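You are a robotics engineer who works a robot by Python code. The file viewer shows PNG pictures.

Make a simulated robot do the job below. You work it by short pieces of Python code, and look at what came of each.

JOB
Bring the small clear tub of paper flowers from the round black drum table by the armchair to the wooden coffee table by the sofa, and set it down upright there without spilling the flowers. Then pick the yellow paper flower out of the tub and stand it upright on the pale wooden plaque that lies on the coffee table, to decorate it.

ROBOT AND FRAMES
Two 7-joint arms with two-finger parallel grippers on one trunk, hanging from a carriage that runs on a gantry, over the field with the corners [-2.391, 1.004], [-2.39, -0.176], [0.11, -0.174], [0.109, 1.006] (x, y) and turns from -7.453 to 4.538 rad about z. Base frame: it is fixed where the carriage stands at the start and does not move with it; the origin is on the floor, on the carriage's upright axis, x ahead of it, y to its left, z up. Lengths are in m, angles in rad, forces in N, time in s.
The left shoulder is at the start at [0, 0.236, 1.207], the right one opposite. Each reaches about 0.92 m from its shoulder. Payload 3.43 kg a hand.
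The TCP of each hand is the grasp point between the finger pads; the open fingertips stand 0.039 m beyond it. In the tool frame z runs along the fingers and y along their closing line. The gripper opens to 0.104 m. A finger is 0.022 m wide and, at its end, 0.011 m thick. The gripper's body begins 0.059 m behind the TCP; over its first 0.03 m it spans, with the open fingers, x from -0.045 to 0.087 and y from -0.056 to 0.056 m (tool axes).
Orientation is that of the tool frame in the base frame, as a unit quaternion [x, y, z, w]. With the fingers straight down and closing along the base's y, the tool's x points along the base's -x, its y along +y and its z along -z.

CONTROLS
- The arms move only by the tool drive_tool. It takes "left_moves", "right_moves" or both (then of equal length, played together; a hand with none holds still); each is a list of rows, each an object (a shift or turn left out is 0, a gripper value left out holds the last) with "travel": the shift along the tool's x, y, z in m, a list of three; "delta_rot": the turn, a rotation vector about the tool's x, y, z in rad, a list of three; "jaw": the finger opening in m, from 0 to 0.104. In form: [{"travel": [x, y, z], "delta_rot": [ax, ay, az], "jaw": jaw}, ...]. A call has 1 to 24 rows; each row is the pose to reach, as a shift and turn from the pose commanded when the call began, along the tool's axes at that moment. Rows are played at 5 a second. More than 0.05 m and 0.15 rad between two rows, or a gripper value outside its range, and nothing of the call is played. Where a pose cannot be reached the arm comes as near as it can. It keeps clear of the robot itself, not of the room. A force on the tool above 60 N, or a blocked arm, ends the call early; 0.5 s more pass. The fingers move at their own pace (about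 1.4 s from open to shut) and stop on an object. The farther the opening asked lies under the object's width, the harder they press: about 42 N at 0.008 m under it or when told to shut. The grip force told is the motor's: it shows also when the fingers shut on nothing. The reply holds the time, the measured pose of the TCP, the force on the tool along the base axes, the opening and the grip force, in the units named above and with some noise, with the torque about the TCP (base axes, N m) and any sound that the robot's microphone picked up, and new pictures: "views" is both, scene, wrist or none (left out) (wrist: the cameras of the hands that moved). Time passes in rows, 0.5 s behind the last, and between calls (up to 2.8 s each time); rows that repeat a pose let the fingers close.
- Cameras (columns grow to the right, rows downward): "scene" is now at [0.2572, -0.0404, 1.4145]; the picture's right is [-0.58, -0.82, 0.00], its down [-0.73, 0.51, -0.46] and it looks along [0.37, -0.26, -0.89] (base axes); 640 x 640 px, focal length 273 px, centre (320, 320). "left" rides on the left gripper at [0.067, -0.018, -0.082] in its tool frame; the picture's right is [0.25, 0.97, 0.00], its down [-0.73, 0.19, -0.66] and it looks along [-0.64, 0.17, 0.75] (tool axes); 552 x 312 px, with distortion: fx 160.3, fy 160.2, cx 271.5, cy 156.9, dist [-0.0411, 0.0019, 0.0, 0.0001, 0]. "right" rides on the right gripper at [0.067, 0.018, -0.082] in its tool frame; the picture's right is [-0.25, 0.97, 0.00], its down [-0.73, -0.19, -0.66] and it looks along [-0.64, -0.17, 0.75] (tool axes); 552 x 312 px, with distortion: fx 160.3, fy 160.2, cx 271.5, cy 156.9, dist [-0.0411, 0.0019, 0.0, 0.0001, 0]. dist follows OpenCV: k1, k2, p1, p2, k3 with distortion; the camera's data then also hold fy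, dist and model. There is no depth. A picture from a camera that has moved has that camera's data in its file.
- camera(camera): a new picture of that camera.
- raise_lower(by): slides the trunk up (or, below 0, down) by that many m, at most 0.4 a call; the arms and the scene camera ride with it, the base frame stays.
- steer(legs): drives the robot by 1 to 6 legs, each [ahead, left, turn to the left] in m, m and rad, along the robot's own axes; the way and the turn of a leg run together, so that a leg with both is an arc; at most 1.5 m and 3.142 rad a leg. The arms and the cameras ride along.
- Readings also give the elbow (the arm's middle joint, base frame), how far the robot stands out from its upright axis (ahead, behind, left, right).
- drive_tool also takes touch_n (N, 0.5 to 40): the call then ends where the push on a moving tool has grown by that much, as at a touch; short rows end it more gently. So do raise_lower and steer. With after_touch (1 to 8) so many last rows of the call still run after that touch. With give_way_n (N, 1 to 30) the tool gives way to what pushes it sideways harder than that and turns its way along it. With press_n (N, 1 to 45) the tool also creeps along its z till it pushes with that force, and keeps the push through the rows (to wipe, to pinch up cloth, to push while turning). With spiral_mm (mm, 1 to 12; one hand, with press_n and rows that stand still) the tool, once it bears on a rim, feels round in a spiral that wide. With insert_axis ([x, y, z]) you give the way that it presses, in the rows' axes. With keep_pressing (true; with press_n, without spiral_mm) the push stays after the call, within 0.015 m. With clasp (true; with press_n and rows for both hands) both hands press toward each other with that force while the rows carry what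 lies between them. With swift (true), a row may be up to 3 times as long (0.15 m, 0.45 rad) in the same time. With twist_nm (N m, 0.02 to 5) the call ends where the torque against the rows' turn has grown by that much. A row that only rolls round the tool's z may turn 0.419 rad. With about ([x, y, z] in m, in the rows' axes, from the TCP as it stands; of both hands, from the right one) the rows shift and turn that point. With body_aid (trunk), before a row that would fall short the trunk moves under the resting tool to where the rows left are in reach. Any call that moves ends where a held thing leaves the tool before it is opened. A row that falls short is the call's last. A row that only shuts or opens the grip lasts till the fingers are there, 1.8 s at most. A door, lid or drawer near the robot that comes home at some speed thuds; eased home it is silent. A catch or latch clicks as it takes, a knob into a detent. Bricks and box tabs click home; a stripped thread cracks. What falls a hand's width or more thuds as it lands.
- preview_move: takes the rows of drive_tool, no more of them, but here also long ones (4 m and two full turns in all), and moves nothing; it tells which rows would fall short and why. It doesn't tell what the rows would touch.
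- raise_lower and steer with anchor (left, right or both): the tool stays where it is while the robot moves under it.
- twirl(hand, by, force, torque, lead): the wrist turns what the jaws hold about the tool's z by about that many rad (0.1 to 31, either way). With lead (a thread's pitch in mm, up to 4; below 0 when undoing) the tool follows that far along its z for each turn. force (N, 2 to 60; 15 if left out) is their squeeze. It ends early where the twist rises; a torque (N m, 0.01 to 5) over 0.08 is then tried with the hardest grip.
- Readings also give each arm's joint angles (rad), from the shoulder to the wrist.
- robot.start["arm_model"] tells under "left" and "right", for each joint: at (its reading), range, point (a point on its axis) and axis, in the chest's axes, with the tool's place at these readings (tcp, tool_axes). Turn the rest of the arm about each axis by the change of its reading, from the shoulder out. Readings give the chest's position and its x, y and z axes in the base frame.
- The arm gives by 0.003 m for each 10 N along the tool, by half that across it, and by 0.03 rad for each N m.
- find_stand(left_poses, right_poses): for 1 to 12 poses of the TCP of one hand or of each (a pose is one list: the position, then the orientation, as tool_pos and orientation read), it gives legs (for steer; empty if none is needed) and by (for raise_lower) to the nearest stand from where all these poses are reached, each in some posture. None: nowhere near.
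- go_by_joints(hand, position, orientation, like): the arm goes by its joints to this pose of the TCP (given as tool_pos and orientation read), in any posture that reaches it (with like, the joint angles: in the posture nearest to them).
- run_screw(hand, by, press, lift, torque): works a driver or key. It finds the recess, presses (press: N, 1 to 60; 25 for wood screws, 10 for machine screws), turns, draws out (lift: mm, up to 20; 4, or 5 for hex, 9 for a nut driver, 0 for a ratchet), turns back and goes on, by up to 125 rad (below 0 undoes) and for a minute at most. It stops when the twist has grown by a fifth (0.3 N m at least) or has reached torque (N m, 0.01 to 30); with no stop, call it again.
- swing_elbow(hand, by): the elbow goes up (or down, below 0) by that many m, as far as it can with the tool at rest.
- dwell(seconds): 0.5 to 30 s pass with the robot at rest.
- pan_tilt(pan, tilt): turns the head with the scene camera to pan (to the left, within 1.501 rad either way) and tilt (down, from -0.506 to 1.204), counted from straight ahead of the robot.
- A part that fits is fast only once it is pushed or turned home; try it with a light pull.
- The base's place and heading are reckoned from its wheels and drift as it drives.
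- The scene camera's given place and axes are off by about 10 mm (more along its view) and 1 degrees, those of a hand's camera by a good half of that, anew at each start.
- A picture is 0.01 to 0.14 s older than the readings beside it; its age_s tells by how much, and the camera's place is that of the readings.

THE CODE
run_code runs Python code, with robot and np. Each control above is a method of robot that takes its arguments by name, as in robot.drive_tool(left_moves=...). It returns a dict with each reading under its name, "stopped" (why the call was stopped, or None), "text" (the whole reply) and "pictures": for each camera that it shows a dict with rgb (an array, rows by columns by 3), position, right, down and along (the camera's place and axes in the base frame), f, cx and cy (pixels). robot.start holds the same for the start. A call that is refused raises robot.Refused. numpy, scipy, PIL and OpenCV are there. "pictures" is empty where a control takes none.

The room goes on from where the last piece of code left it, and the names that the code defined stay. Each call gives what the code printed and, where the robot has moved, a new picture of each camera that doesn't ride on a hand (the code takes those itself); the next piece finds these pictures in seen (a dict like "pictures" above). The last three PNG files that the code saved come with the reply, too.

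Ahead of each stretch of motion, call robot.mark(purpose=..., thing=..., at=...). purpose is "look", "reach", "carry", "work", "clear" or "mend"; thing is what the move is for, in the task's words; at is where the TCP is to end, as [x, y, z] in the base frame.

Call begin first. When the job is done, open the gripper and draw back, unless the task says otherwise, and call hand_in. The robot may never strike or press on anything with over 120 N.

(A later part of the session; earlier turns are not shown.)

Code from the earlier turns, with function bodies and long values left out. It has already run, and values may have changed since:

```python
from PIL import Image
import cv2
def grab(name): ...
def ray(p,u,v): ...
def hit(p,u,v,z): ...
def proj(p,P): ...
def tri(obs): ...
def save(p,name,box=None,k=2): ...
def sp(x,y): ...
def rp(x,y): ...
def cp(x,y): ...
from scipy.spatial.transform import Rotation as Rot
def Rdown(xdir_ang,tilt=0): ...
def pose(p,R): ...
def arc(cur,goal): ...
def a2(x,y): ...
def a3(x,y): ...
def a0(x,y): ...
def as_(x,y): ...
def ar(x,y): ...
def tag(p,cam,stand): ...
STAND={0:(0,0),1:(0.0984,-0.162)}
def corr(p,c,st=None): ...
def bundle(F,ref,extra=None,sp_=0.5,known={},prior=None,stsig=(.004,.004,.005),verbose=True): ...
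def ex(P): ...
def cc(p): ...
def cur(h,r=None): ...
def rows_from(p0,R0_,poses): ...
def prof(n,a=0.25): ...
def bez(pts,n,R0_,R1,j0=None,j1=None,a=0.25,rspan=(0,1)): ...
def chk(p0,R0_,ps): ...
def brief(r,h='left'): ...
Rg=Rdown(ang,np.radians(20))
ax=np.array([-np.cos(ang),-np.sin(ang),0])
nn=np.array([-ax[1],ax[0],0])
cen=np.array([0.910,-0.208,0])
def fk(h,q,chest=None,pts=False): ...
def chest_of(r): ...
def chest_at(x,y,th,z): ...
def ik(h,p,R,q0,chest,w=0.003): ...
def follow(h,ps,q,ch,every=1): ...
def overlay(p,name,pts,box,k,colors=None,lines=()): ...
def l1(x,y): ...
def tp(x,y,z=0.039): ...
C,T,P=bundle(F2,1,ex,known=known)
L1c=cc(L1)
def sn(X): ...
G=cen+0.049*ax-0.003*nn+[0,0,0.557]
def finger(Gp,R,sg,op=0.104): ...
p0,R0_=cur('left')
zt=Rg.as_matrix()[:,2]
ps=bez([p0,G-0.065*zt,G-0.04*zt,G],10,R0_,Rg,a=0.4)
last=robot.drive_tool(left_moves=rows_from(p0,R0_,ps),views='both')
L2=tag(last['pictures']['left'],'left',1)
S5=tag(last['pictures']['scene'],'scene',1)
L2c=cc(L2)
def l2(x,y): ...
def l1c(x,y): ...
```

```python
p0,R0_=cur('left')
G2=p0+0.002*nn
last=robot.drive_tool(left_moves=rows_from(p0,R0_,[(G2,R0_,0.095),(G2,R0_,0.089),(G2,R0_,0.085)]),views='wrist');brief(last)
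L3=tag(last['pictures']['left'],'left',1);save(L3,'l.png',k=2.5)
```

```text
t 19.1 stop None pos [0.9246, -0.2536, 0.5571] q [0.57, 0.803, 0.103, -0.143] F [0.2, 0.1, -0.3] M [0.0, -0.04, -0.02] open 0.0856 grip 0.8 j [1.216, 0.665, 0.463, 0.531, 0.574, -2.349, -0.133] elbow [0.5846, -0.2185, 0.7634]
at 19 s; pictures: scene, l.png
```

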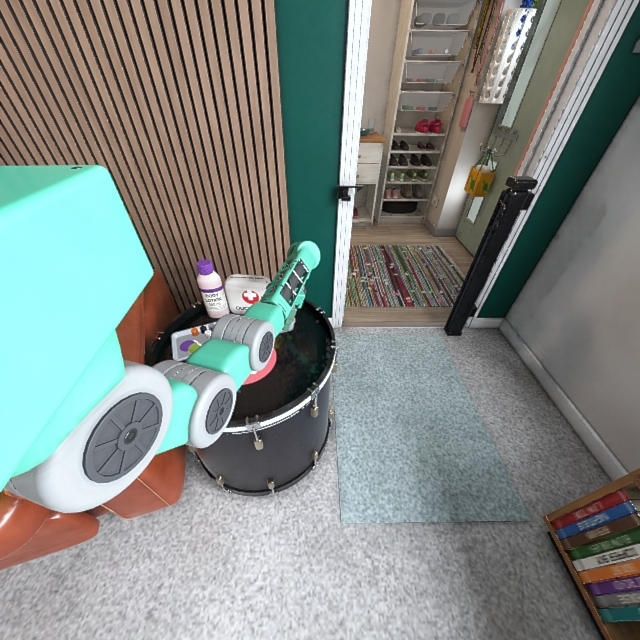

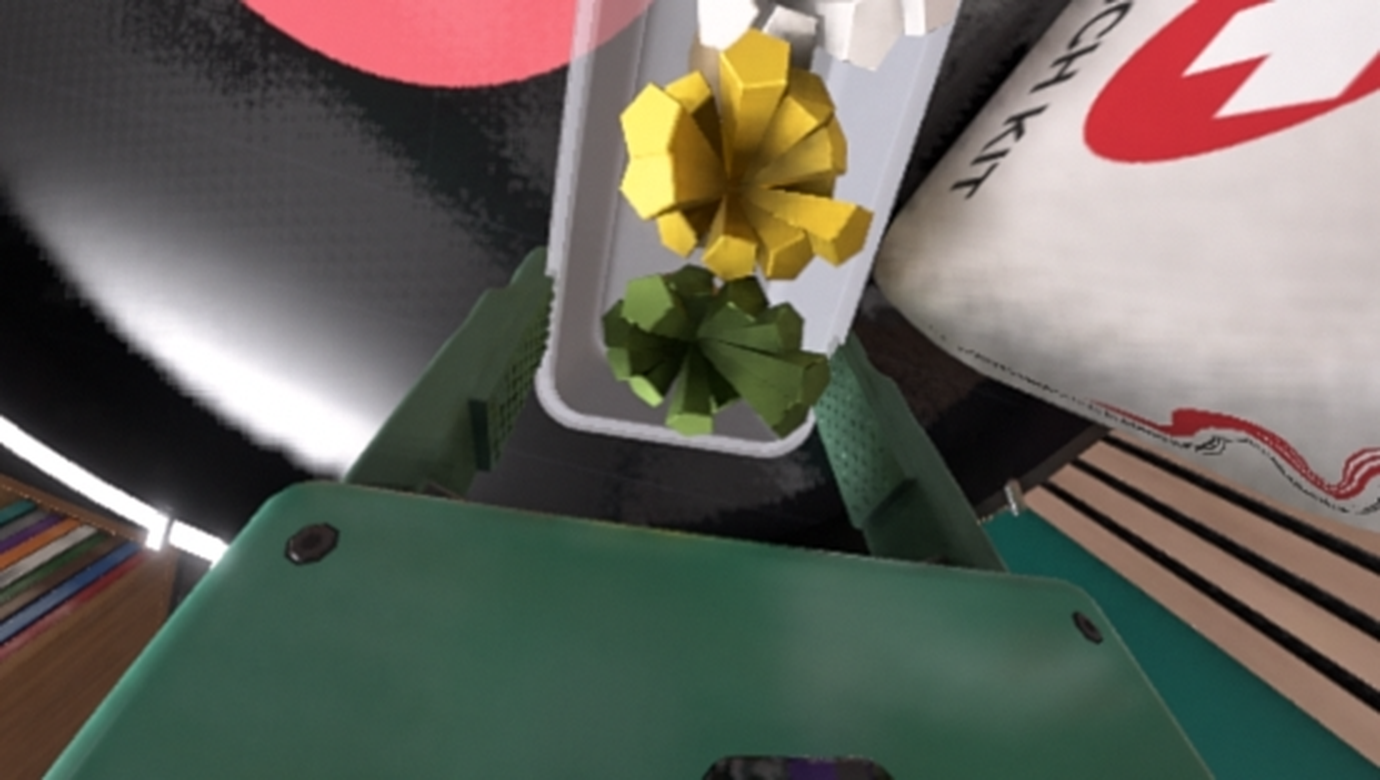

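```python
last=robot.drive_tool(left_moves=[{'jaw':0.078}],views='wrist');brief(last)
L3=tag(last['pictures']['left'],'left',1);save(L3,'l.png',k=2.5)
```

```text
t 20.1 stop None pos [0.9245, -0.2537, 0.5569] q [0.57, 0.803, 0.103, -0.142] F [0.3, -0.1, 0.4] M [0.0, 0.03, -0.01] open 0.0856 grip 24.8 j [1.216, 0.663, 0.463, 0.531, 0.574, -2.349, -0.133] elbow [0.5846, -0.2185, 0.7634]
at 20 s; pictures: scene, l.png
```

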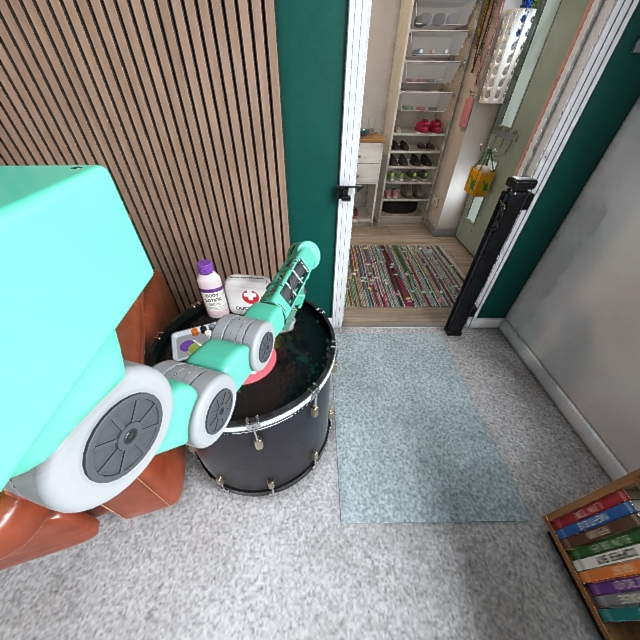

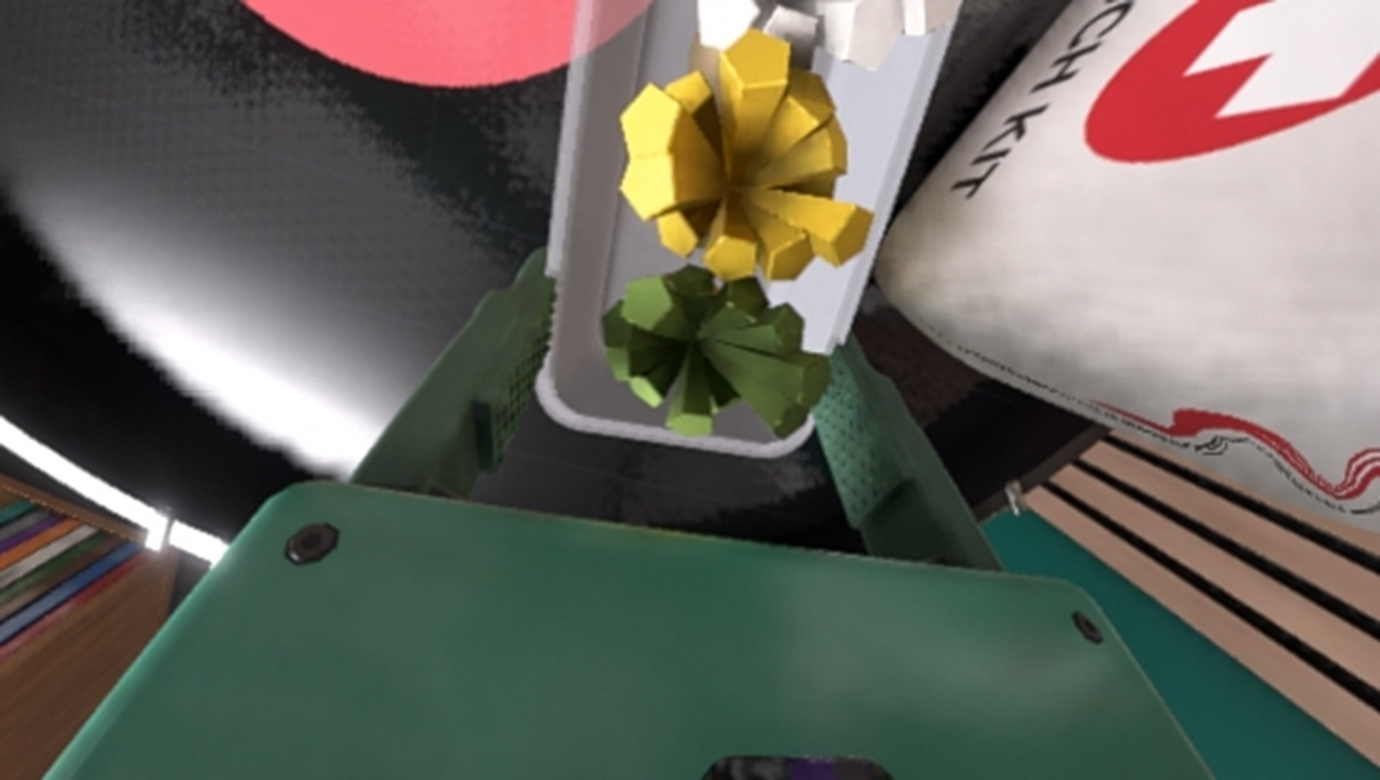

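```python
p0,R0_=cur('left');Pgrasp,Rgrasp=p0.copy(),R0_
Lift=p0+[0,0,0.075]-0.02*nn+0.03*ax
ps=bez([p0,p0+[0,0,0.035]-0.004*nn,Lift],8,R0_,R0_,a=0.45);chk(p0,R0_,ps)
robot.mark(purpose='carry',thing='small clear tub of paper flowers',at=[float(a) for a in Lift])
last=robot.drive_tool(left_moves=rows_from(p0,R0_,ps),views='wrist');brief(last)
L4=tag(last['pictures']['left'],'left',1);save(L4,'l.png',k=2.5)
```

```text
max step 0.01860918900432767 1.4304896245381995e-17
t 22.1 stop None pos [0.9161, -0.2909, 0.6322] q [0.571, 0.802, 0.102, -0.144] F [-0.2, 0.0, -0.6] M [-0.06, -0.02, 0.01] open 0.0856 grip 24.6 j [1.162, 0.674, 0.649, 0.447, 0.778, -2.615, 0.086] elbow [0.5868, -0.2337, 0.7944]
at 22 s; pictures: scene, l.png
```

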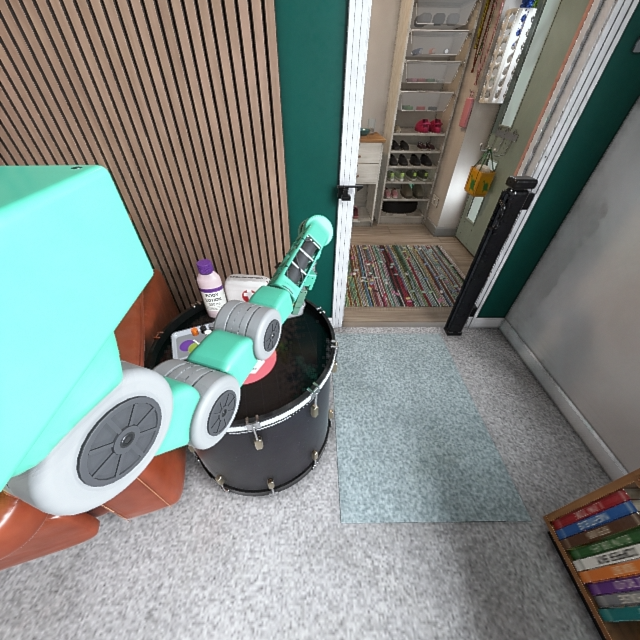

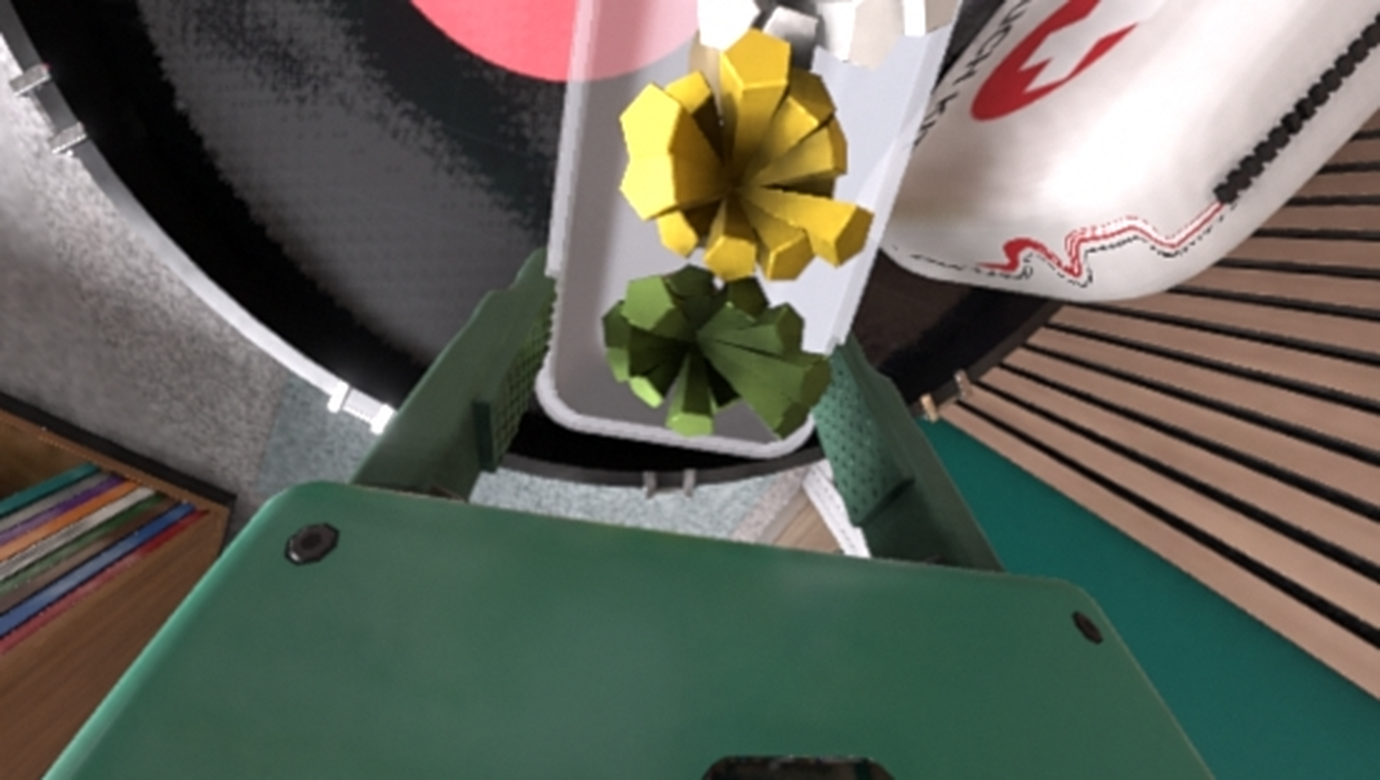

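```python
robot.mark(purpose='look',thing='wooden coffee table by the sofa',at=[float(a) for a in cur('left')[0]])
last=robot.pan_tilt(pan=-1.5,tilt=0.6)
S6=tag(last['pictures']['scene'],'scene',1);save(S6,'s.png',k=2)
print(S6['position'])
```

```text
[ 0.0124 -0.3772  1.1773]
at 25 s; pictures: scene, s.png
```

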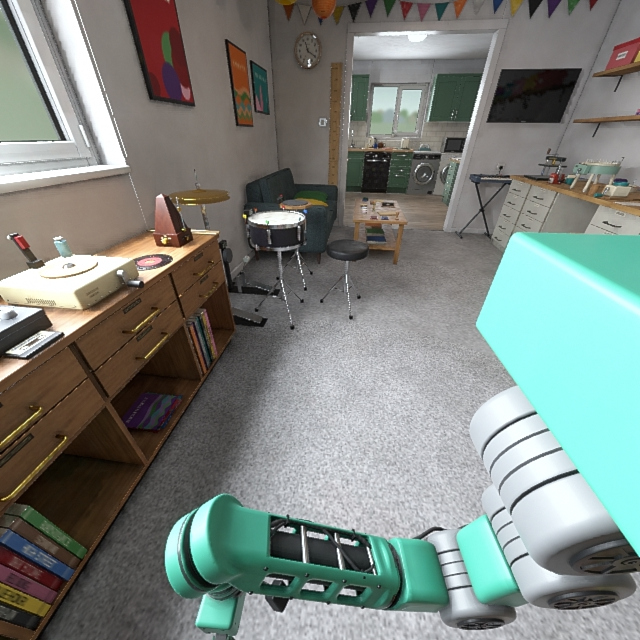

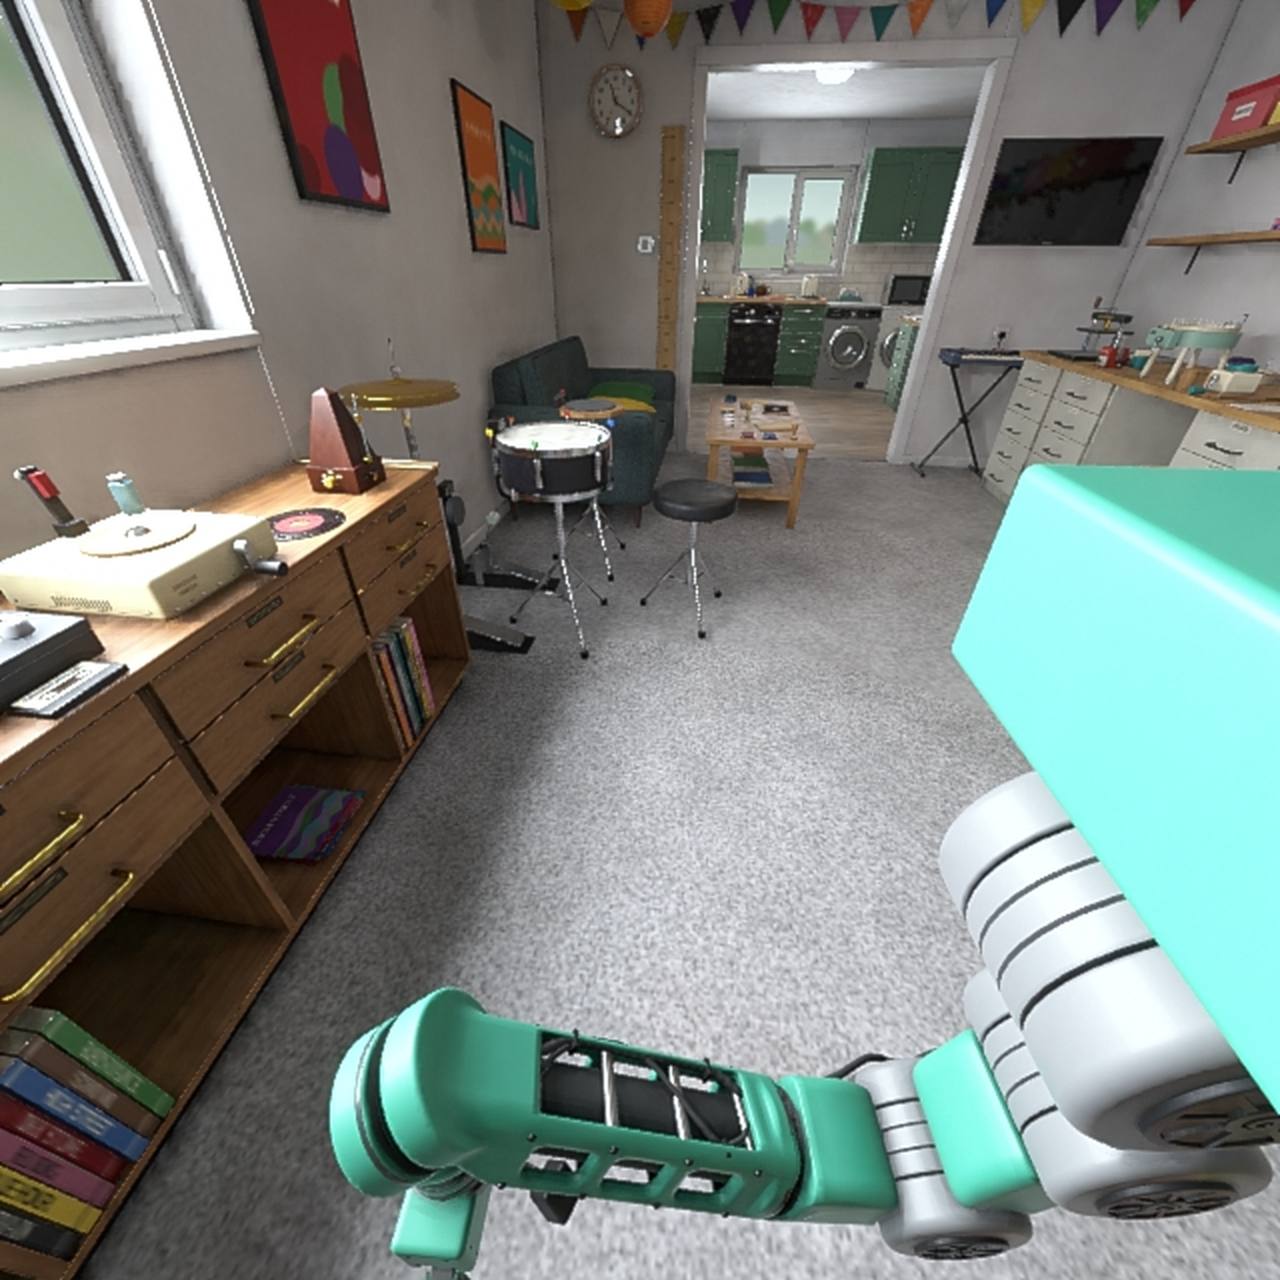

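```python
S6c=cc(S6)
save(S6,'s.png',(315,185,425,325),8)
for n_,q_ in dict(legR=(790,527),stoolfoot1=(702,637),stoolfoot2=(643,603),stoolfoot3=(718,595),snare=(585,657),cabend=(470,668),desk=(985,487)).items(): print(n_,hit(S6c,q_[0]/2,q_[1]/2,0))
for z in(0.4,0.45,0.5):
    print(z,[hit(S6c,a/2,b/2,z) for a,b in((706,439),(816,443),(712,399),(793,402))],'stool',hit(S6c,696/2,492/2,z),hit(S6c,738/2,494/2,z))
```

```text
legR [-2.8954  0.0686  0.    ]
stoolfoot1 [-1.7384 -0.3627  0.    ]
stoolfoot2 [-1.9564 -0.6197  0.    ]
stoolfoot3 [-2.075  -0.3082  0.    ]
snare [-1.5427 -0.7764  0.    ]
cabend [-1.4172 -1.1594  0.    ]
desk [-3.7986  1.4056  0.    ]
0.4 [array([-3.0703, -0.4292,  0.4   ]), array([-3.0983,  0.1569,  0.4   ]), array([-4.1737, -0.4278,  0.4   ]), array([-4.1848,  0.1355,  0.4   ])] stool [-2.2132 -0.4388  0.4   ] [-2.219  -0.2663  0.4   ]
0.45 [array([-2.8698, -0.4258,  0.45  ]), array([-2.8959,  0.1222,  0.45  ]), array([-3.9014, -0.4245,  0.45  ]), array([-3.9117,  0.1021,  0.45  ])] stool [-2.0685 -0.4348  0.45  ] [-2.0738 -0.2735  0.45  ]
0.5 [array([-2.6693, -0.4225,  0.5   ]), array([-2.6936,  0.0874,  0.5   ]), array([-3.6291, -0.4212,  0.5   ]), array([-3.6387,  0.0688,  0.5   ])] stool [-1.9237 -0.4307  0.5   ] [-1.9287 -0.2807  0.5   ]
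at 25 s; pictures: s.png
```

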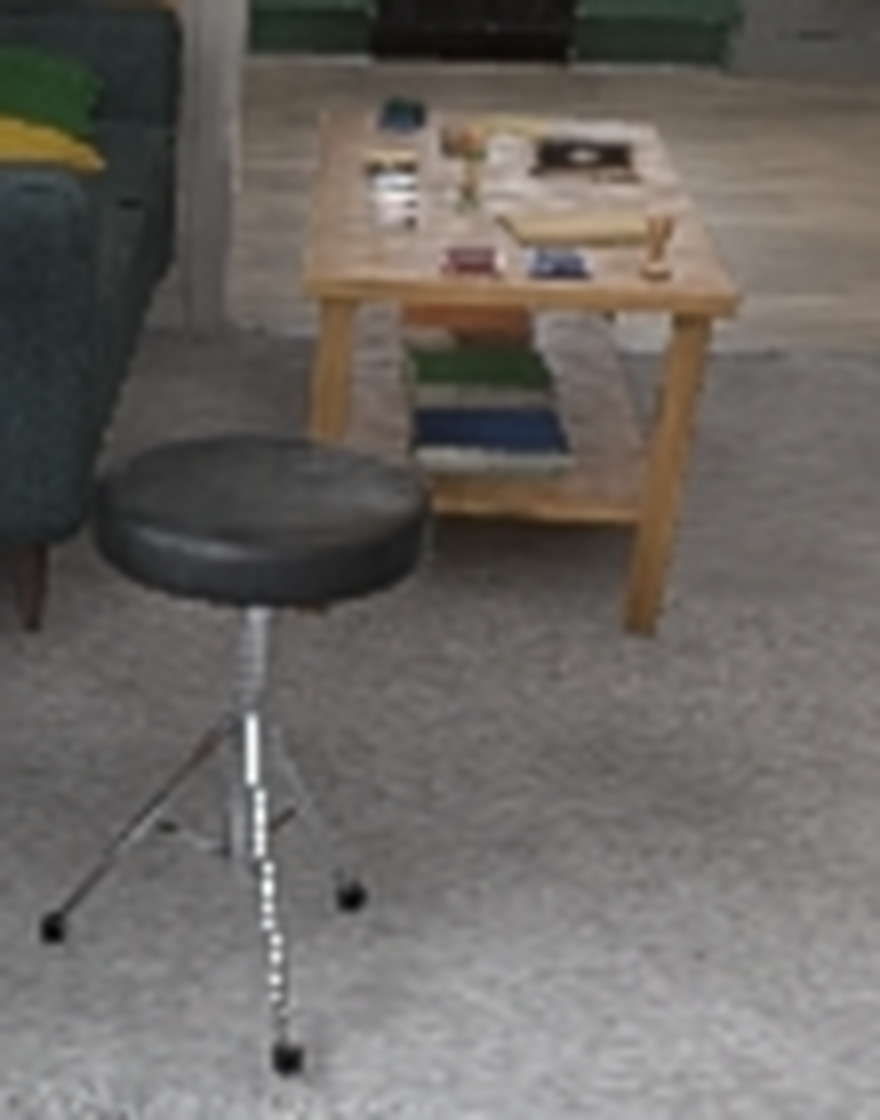

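```python
print([hit(S6c,315+a/8,185+b/8,0.46) for a,b in((585,228),(472,262),(558,265),(657,272),(395,215))])
p0,R0_=cur('left');ch=chest_of(last);q=np.array(last['left_joint angles'])
def Rz(a): return Rot.from_rotvec([0,0,a])
def yaw_of(R): x=R.as_matrix()[:,0];return np.arctan2(x[1],x[0])
Carry=ch[0]+ch[1]@np.array([0.48,0.15,0]);Carry[2]=0.625
for dy in(-1.7,-2.1):
    Rc=Rz(dy)*Rgrasp
    ps=bez([p0,[0.88,-0.52,0.645],[0.55,-0.68,0.635],Carry],24,R0_,Rc,a=0.25,rspan=(0.1,1));chk(p0,R0_,ps)
    follow('left',ps,q,ch,3)
    rows=rows_from(p0,R0_,ps)
    print(robot.preview_move(left_moves=rows)['text'])
```

```text
[array([-3.1526, -0.0579,  0.46  ]), array([-2.9396, -0.2146,  0.46  ]), array([-2.9452, -0.1057,  0.46  ]), array([-2.9335,  0.0172,  0.46  ]), array([-3.1778, -0.3133,  0.46  ])]
max step 0.04376336321334374 0.10481210587002997
1 [ 0.916 -0.293  0.632] [ 1.16  0.68  0.64  0.44  0.77 -2.61  0.09] 0.0 0.0 elbow [ 0.586 -0.236  0.797]
4 [ 0.902 -0.344  0.635] [ 1.07  0.73  0.64  0.38  0.8  -2.61  0.18] 0.0 0.0 elbow [ 0.583 -0.259  0.808]
7 [ 0.841 -0.446  0.638] [ 0.87  0.62  0.75  0.4   0.83 -2.67  0.19] 0.0 0.0 elbow [ 0.544 -0.299  0.799]
10 [ 0.742 -0.532  0.638] [ 0.64  0.41  0.94  0.48  0.89 -2.75  0.17] 0.0 0.0 elbow [ 0.483 -0.321  0.778]
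13 [ 0.626 -0.593  0.636] [ 0.39  0.21  1.09  0.57  0.92 -2.82  0.14] 0.0 0.0 elbow [ 0.423 -0.325  0.761]
16 [ 0.5   -0.629  0.632] [ 0.13  0.06  1.18  0.66  0.93 -2.84  0.09] 0.0 0.0 elbow [ 0.369 -0.317  0.747]
19 [ 0.371 -0.64   0.628] [-0.13 -0.04  1.22  0.74  0.92 -2.84  0.04] 0.0 0.0 elbow [ 0.325 -0.303  0.737]
22 [ 0.293 -0.633  0.625] [-0.29 -0.08  1.22  0.79  0.91 -2.84  0.01] 0.0 0.0 elbow [ 0.301 -0.292  0.731]
24 [ 0.282 -0.631  0.625] [-0.31 -0.09  1.22  0.8   0.91 -2.84  0.  ] 0.0 0.0 elbow [ 0.298 -0.29   0.73 ]
every row is in reach
max step 0.04376336321334374 0.12950335185476192
1 [ 0.916 -0.293  0.632] [ 1.16  0.68  0.64  0.44  0.77 -2.61  0.09] 0.0 0.0 elbow [ 0.586 -0.236  0.797]
4 [ 0.902 -0.344  0.635] [ 1.07  0.73  0.64  0.38  0.8  -2.61  0.18] 0.0 0.0 elbow [ 0.583 -0.259  0.808]
7 [ 0.841 -0.446  0.638] [ 0.87  0.6   0.75  0.44  0.82 -2.67  0.14] 0.0 0.0 elbow [ 0.541 -0.298  0.793]
10 [ 0.742 -0.532  0.638] [ 0.63  0.37  0.9   0.59  0.85 -2.75  0.03] 0.0 0.0 elbow [ 0.478 -0.318  0.764]
13 [ 0.626 -0.593  0.636] [ 0.38  0.18  0.99  0.76  0.87 -2.8  -0.09] 0.0 0.0 elbow [ 0.417 -0.319  0.738]
16 [ 0.5   -0.629  0.632] [ 0.12  0.04  1.01  0.94  0.87 -2.81 -0.23] 0.0 0.0 elbow [ 0.365 -0.308  0.716]
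19 [ 0.371 -0.64   0.628] [-0.14 -0.04  0.97  1.1   0.84 -2.79 -0.37] 0.0 0.0 elbow [ 0.323 -0.291  0.698]
22 [ 0.293 -0.633  0.625] [-0.31 -0.07  0.94  1.18  0.81 -2.77 -0.47] 0.0 0.0 elbow [ 0.302 -0.278  0.688]
24 [ 0.282 -0.631  0.625] [-0.33 -0.08  0.93  1.19  0.81 -2.76 -0.48] 0.0 0.0 elbow [ 0.3   -0.276  0.687]
every row is in reach
at 25 s; pictures: scene
```

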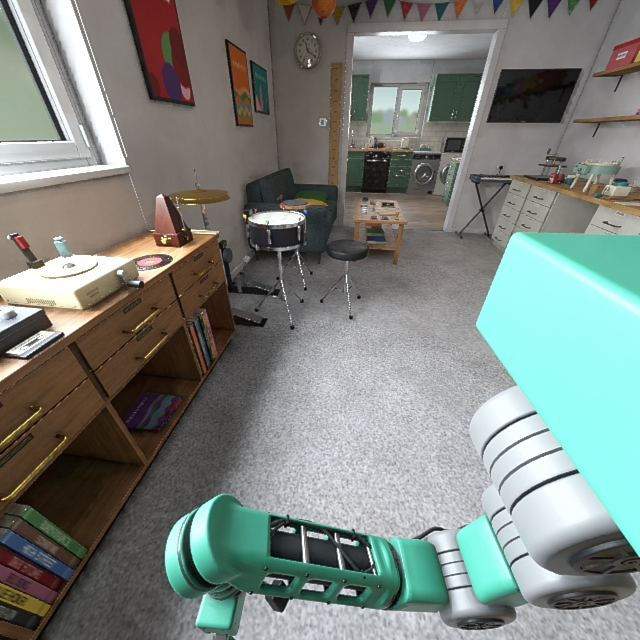

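```python
Carry[2]=0.61;Rc=Rz(-1.95)*Rgrasp
ps=bez([p0,[0.88,-0.52,0.645],[0.55,-0.68,0.62],Carry],24,R0_,Rc,a=0.25,rspan=(0.08,1));chk(p0,R0_,ps)
rows=rows_from(p0,R0_,ps)
t=robot.preview_move(left_moves=rows)['text'];print(t)
if 'every row' in t:
    robot.mark(purpose='carry',thing='small clear tub of paper flowers',at=[float(a) for a in Carry])
    last=robot.drive_tool(left_moves=rows,views='wrist');brief(last)
    L5=last['pictures']['left'];save(L5,'l.png',k=2.5)
    print((cur('left')[1]*Rgrasp.inv()).as_rotvec())
```

```text
max step 0.04378155605211642 0.1176301280962602
every row is in reach
t 30.1 stop None pos [0.2838, -0.6342, 0.6105] q [0.984, -0.018, 0.177, 0.006] F [0.0, -1.0, -0.4] M [-0.01, 0.01, -0.01] open 0.0856 grip 25.2 j [-0.323, -0.173, 1.229, 0.85, 0.646, -2.55, -0.464] elbow [0.2968, -0.2737, 0.724]
[ 0.002  -0.0042 -1.9439]
at 30 s; pictures: scene, l.png
```

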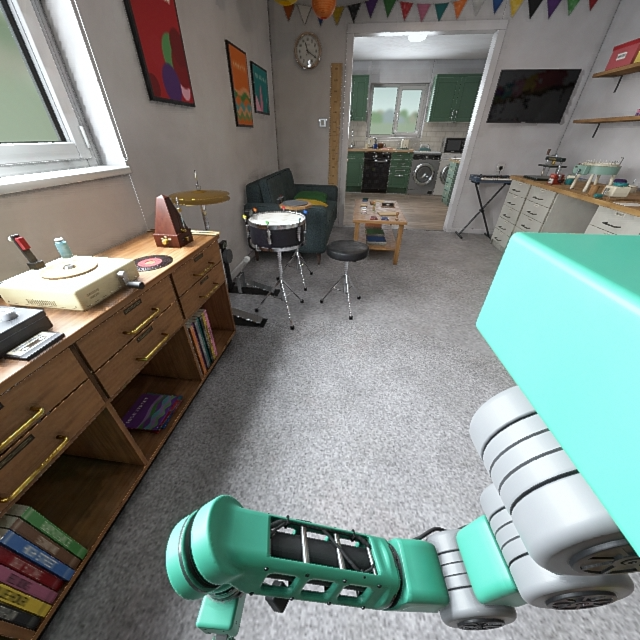

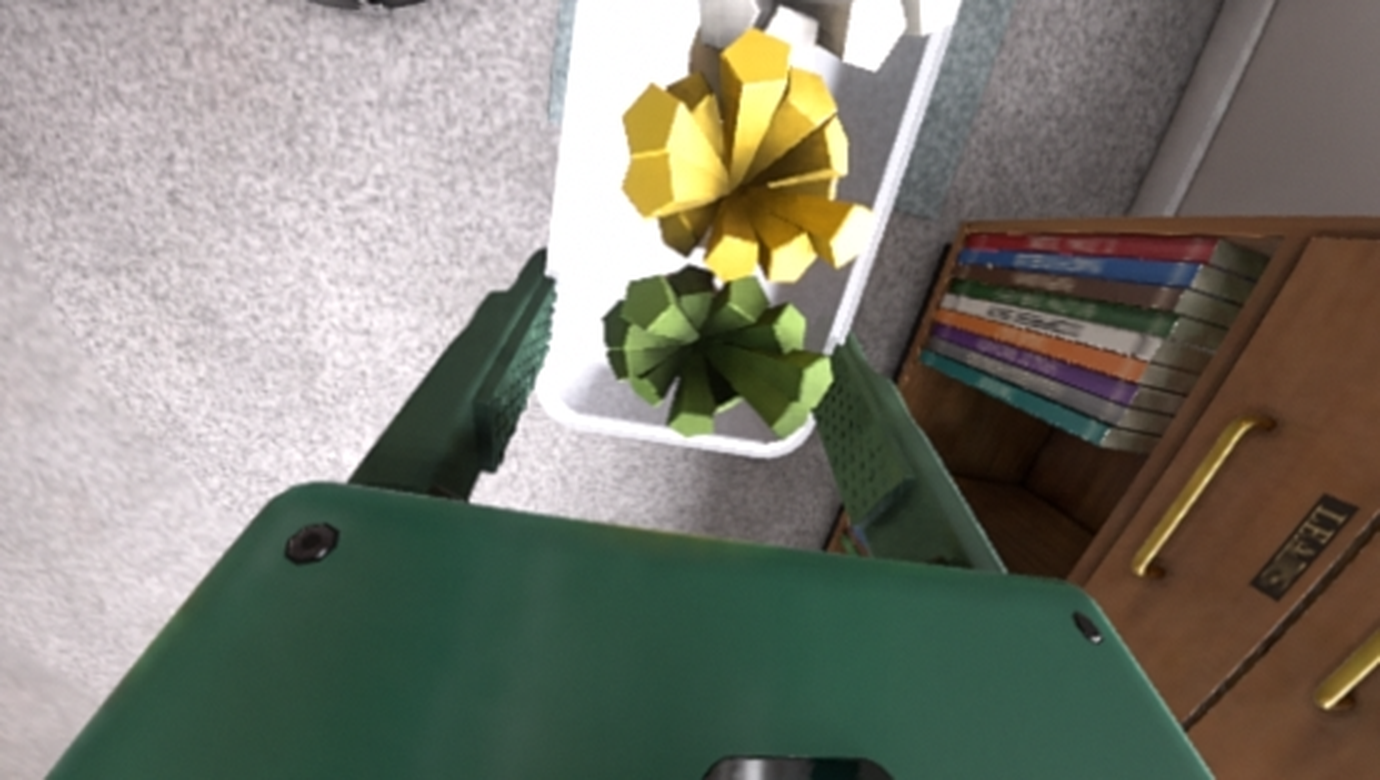

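```python
robot.mark(purpose='carry',thing='small clear tub of paper flowers',at=[-2.45,0.0,0.61])
last=robot.pan_tilt(pan=0.25,tilt=0.7)
b=last['robot x, y, heading'];print(b)
g1=[-0.2,0.19,-np.pi+0.02]
legs=[arc(b,g1),[1.5,0,0],[0.28,0,0]];print(legs)
last=robot.steer(legs=legs);brief(last);print(last['robot x, y, heading'])
STAND[2]=tuple(last['robot x, y, heading'][:2])
S7=tag(last['pictures']['scene'],'scene',2)
u,v=proj(corr(S7,C['scene']),[-3.15,-0.15,0.455])[0];u=int(u);v=int(v);box7=(u-110,v-80,u+110,v+80);print(box7)
save(S7,'s.png',box7,6)
L6=tag(grab('left'),'left',2);save(L6,'l.png',k=2)
```

```text
[0.0984, -0.1622, -1.502]
[[-0.06533334222678977, -0.5120609410053657, -1.619592653589793], [1.5, 0, 0], [0.28, 0, 0]]
t 45.4 stop None pos [-2.4587, 0.0479, 0.609] q [-0.654, 0.735, -0.116, -0.133] F [-0.1, -0.3, -1.1] M [0.05, 0.08, 0.01] open 0.0856 grip 25.0 j [-0.321, -0.176, 1.232, 0.85, 0.649, -2.553, -0.464] elbow [-2.103, 0.0019, 0.7223]
[-1.9807, 0.1942, 3.13]
(182, 224, 402, 384)
at 45 s; pictures: scene, s.png, l.png
```

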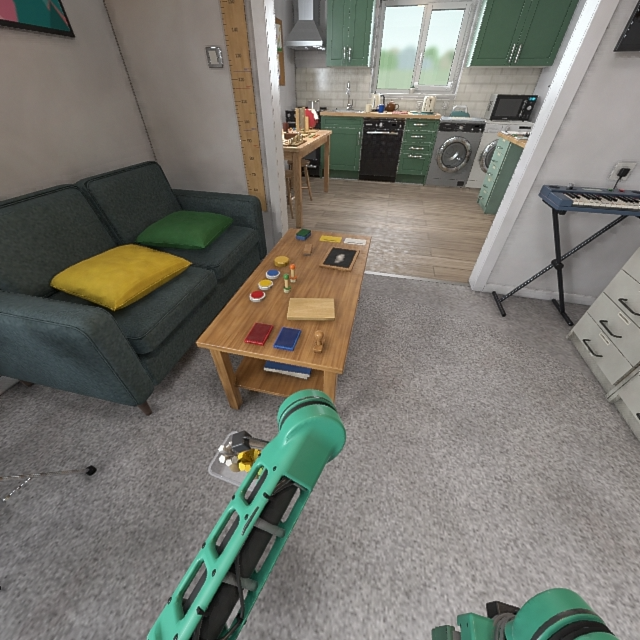

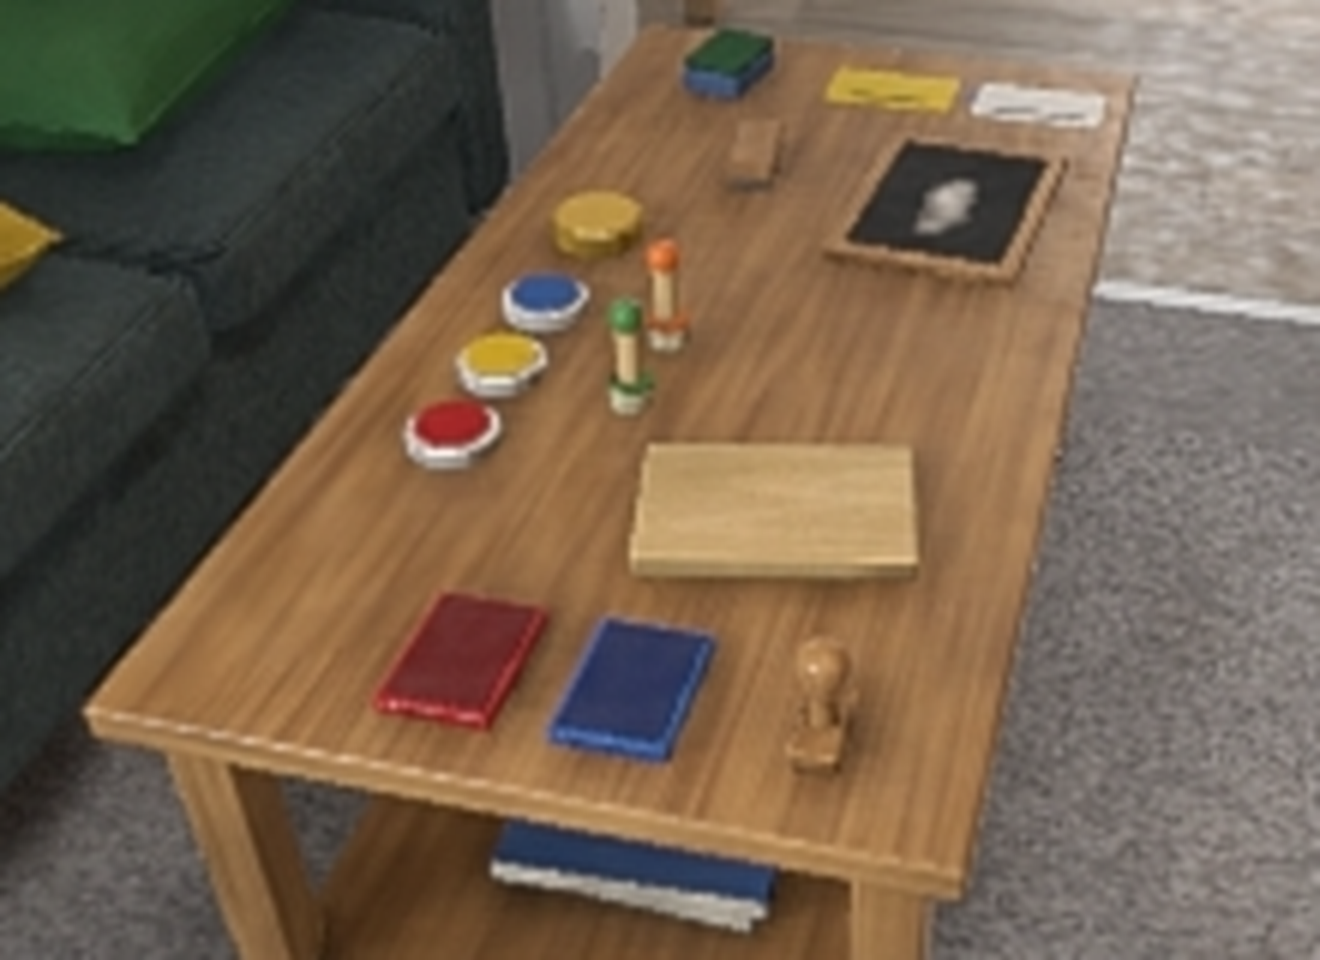

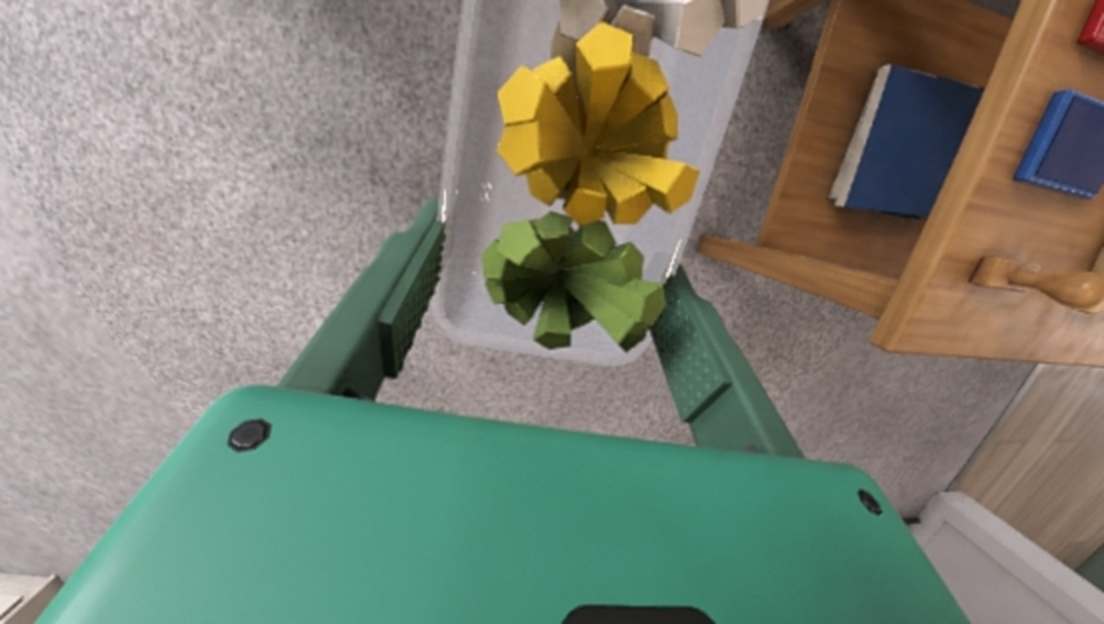

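```python
R1=tag(grab('right'),'right',2);save(R1,'r.png',k=2.5)
save(L6,'l.png',(400,0,552,200),5)
S7c=corr(S7,C['scene']);L6c=corr(L6,C['left']);R1c=corr(R1,C['right'])
def s7(x,y): return (S7c,box7[0]+x/6-.5,box7[1]+y/6-.5)
def l6(x,y): return (L6c,x/2-.5,y/2-.5)
print('corner',tri([s7(963,882),l6(888,350)]),tri([s7(963,882),l6(888,350),(S6c,315+740/8-.5,185+297/8-.5)]))
print('blue near R',tri([s7(668,760),l6(1016,179)]))
print('blue near L',tri([s7(551,742),l6(1058,91)]))
print('knob',tri([s7(823,662),l6(1082,290)]))
```

```text
corner (array([-2.8504,  0.1196,  0.4524]), [array([0.2, 0.2]), array([ 0.5, -0.2])]) (array([-2.8465,  0.1142,  0.4578]), [array([-1.5, -0.2]), array([ 2.9, -1.3]), array([1. , 0.3])])
blue near R (array([-2.8952, -0.0629,  0.4562]), [array([0.5, 0.3]), array([ 1., -1.])])
blue near L (array([-2.8917, -0.1347,  0.4575]), [array([0.4, 0.1]), array([ 0.6, -0.9])])
knob (array([-2.9357,  0.0212,  0.5164]), [array([0.8, 0.5]), array([ 2.2, -1.3])])
at 45 s; pictures: r.png, l.png
```

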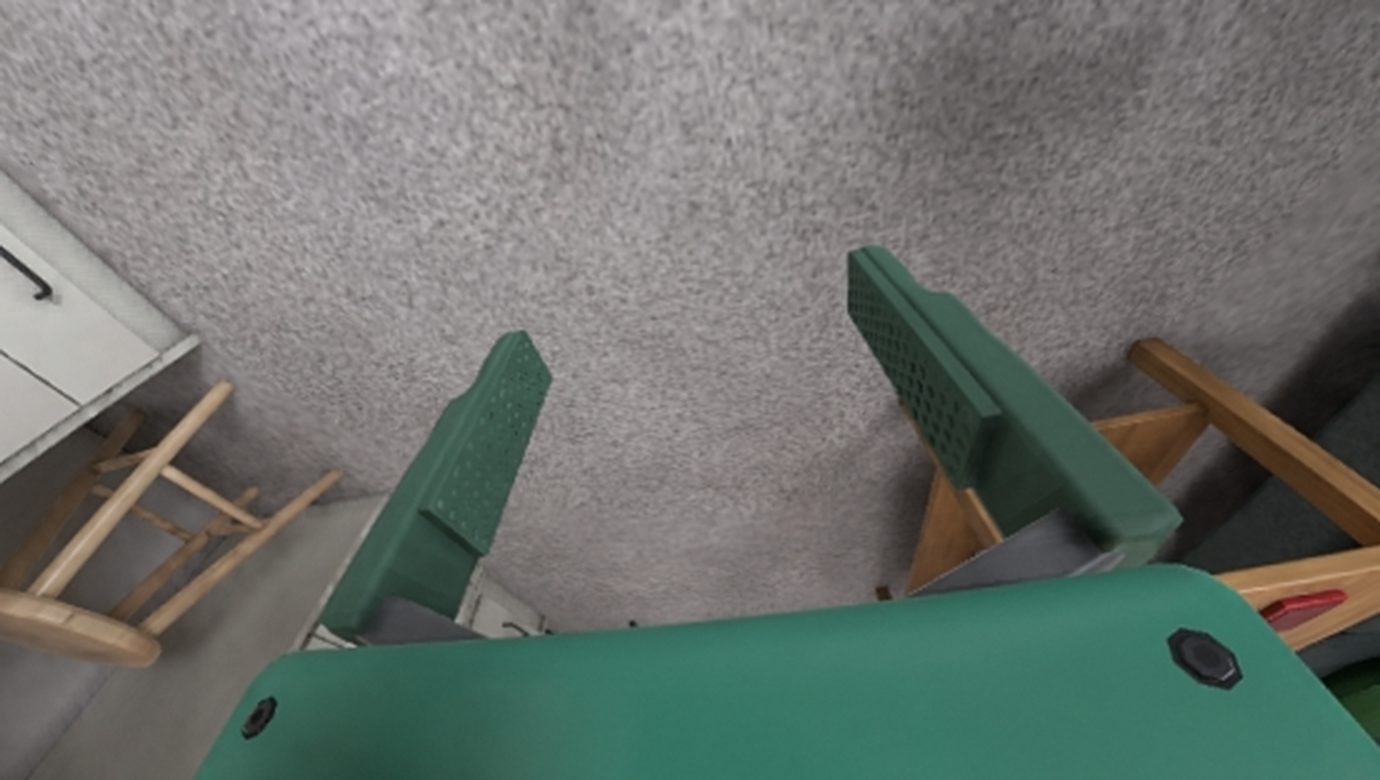

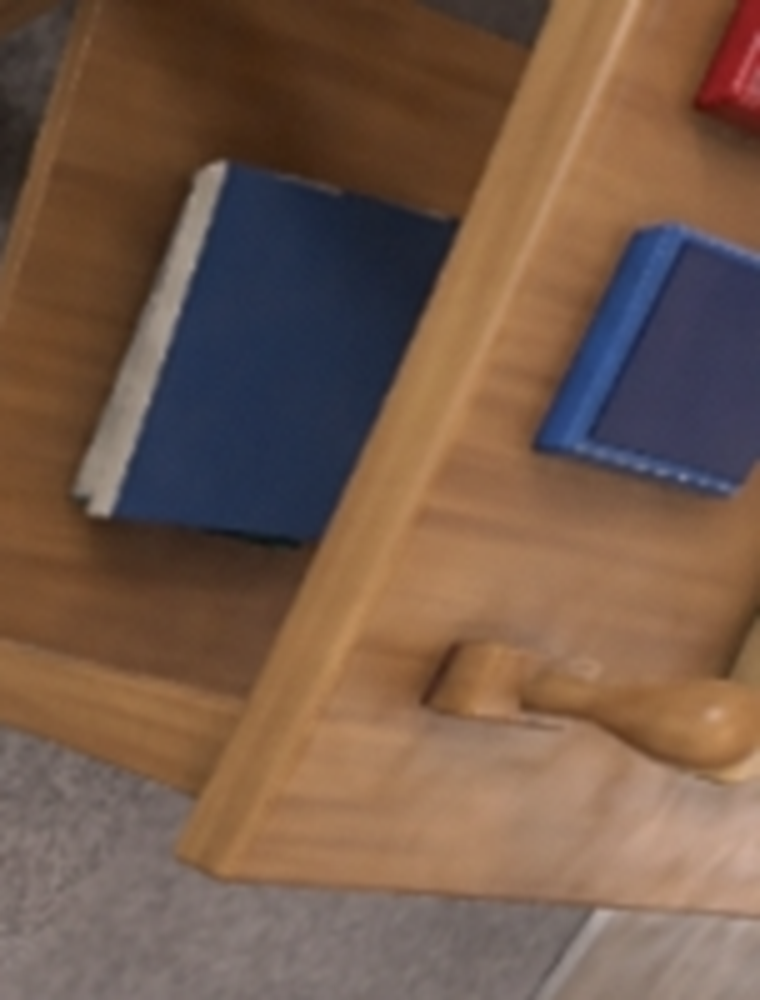

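```python
def topview(p,name,x0,x1,y0,y1,z,res=0.0006,marks=(),grid=0.05):
    # picture up = -x, right = +y
    xs=np.arange(x0,x1,res);ys=np.arange(y0,y1,res)
    X,Y=np.meshgrid(xs,ys,indexing='ij')
    uv=proj(p,np.stack([X.ravel(),Y.ravel(),np.full(X.size,z)],1)).astype(np.float32)
    a=cv2.remap(p['rgb'],uv[:,0].reshape(X.shape),uv[:,1].reshape(X.shape),cv2.INTER_CUBIC)
    for g in np.arange(np.ceil(x0/grid)*grid,x1,grid):
        i=int((g-x0)/res);cv2.line(a,(0,i),(15,i),(255,255,255),1);cv2.putText(a,'%.2f'%g,(16,i+4),0,.45,(255,255,255),1)
    for g in np.arange(np.ceil(y0/grid)*grid,y1,grid):
        j=int((g-y0)/res);cv2.line(a,(j,0),(j,15),(255,255,255),1);cv2.putText(a,'%.2f'%g,(j-20,30),0,.45,(255,255,255),1)
    for l in marks:
        l=np.array(l);cv2.polylines(a,[np.stack([(l[:,1]-y0)/res,(l[:,0]-x0)/res],1).astype(np.int32)],True,(0,255,255),1)
    Image.fromarray(a).save(name)
topview(S7c,'t.png',-3.45,-2.8,-0.5,0.18,0.454)
for n_,q_,z in(('cornerL',(85,710),.454),('cornerR',(963,882),.454),('farR',(1135,75),.454),('farL',(645,27),.454),('redNL',(376,712),.454),('redFL',(443,595),.464),('pot',(450,467),.454),('plNL',(630,562),.47),('plNR',(918,565),.47),('plFR',(913,446),.47),('plFL',(648,444),.47),('plNLb',(630,577),.454),('green',(627,413),.454)):
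    print(n_,hit(*s7(*q_),z))
```

```text
cornerL [-2.8516 -0.4199  0.454 ]
cornerR [-2.8499  0.119   0.454 ]
farR [-3.9604  0.1097  0.454 ]
farL [-3.9479 -0.4279  0.454 ]
redNL [-2.8928 -0.2493  0.454 ]
redFL [-2.9931 -0.248   0.464 ]
pot [-3.136  -0.3066  0.454 ]
plNL [-3.0479 -0.139   0.47  ]
plNR [-3.0918  0.0457  0.47  ]
plFR [-3.2229  0.0164  0.47  ]
plFL [-3.1776 -0.1693  0.47  ]
plNLb [-3.0511 -0.1412  0.454 ]
green [-3.2329 -0.2052  0.454 ]
at 45 s; pictures: t.png
```

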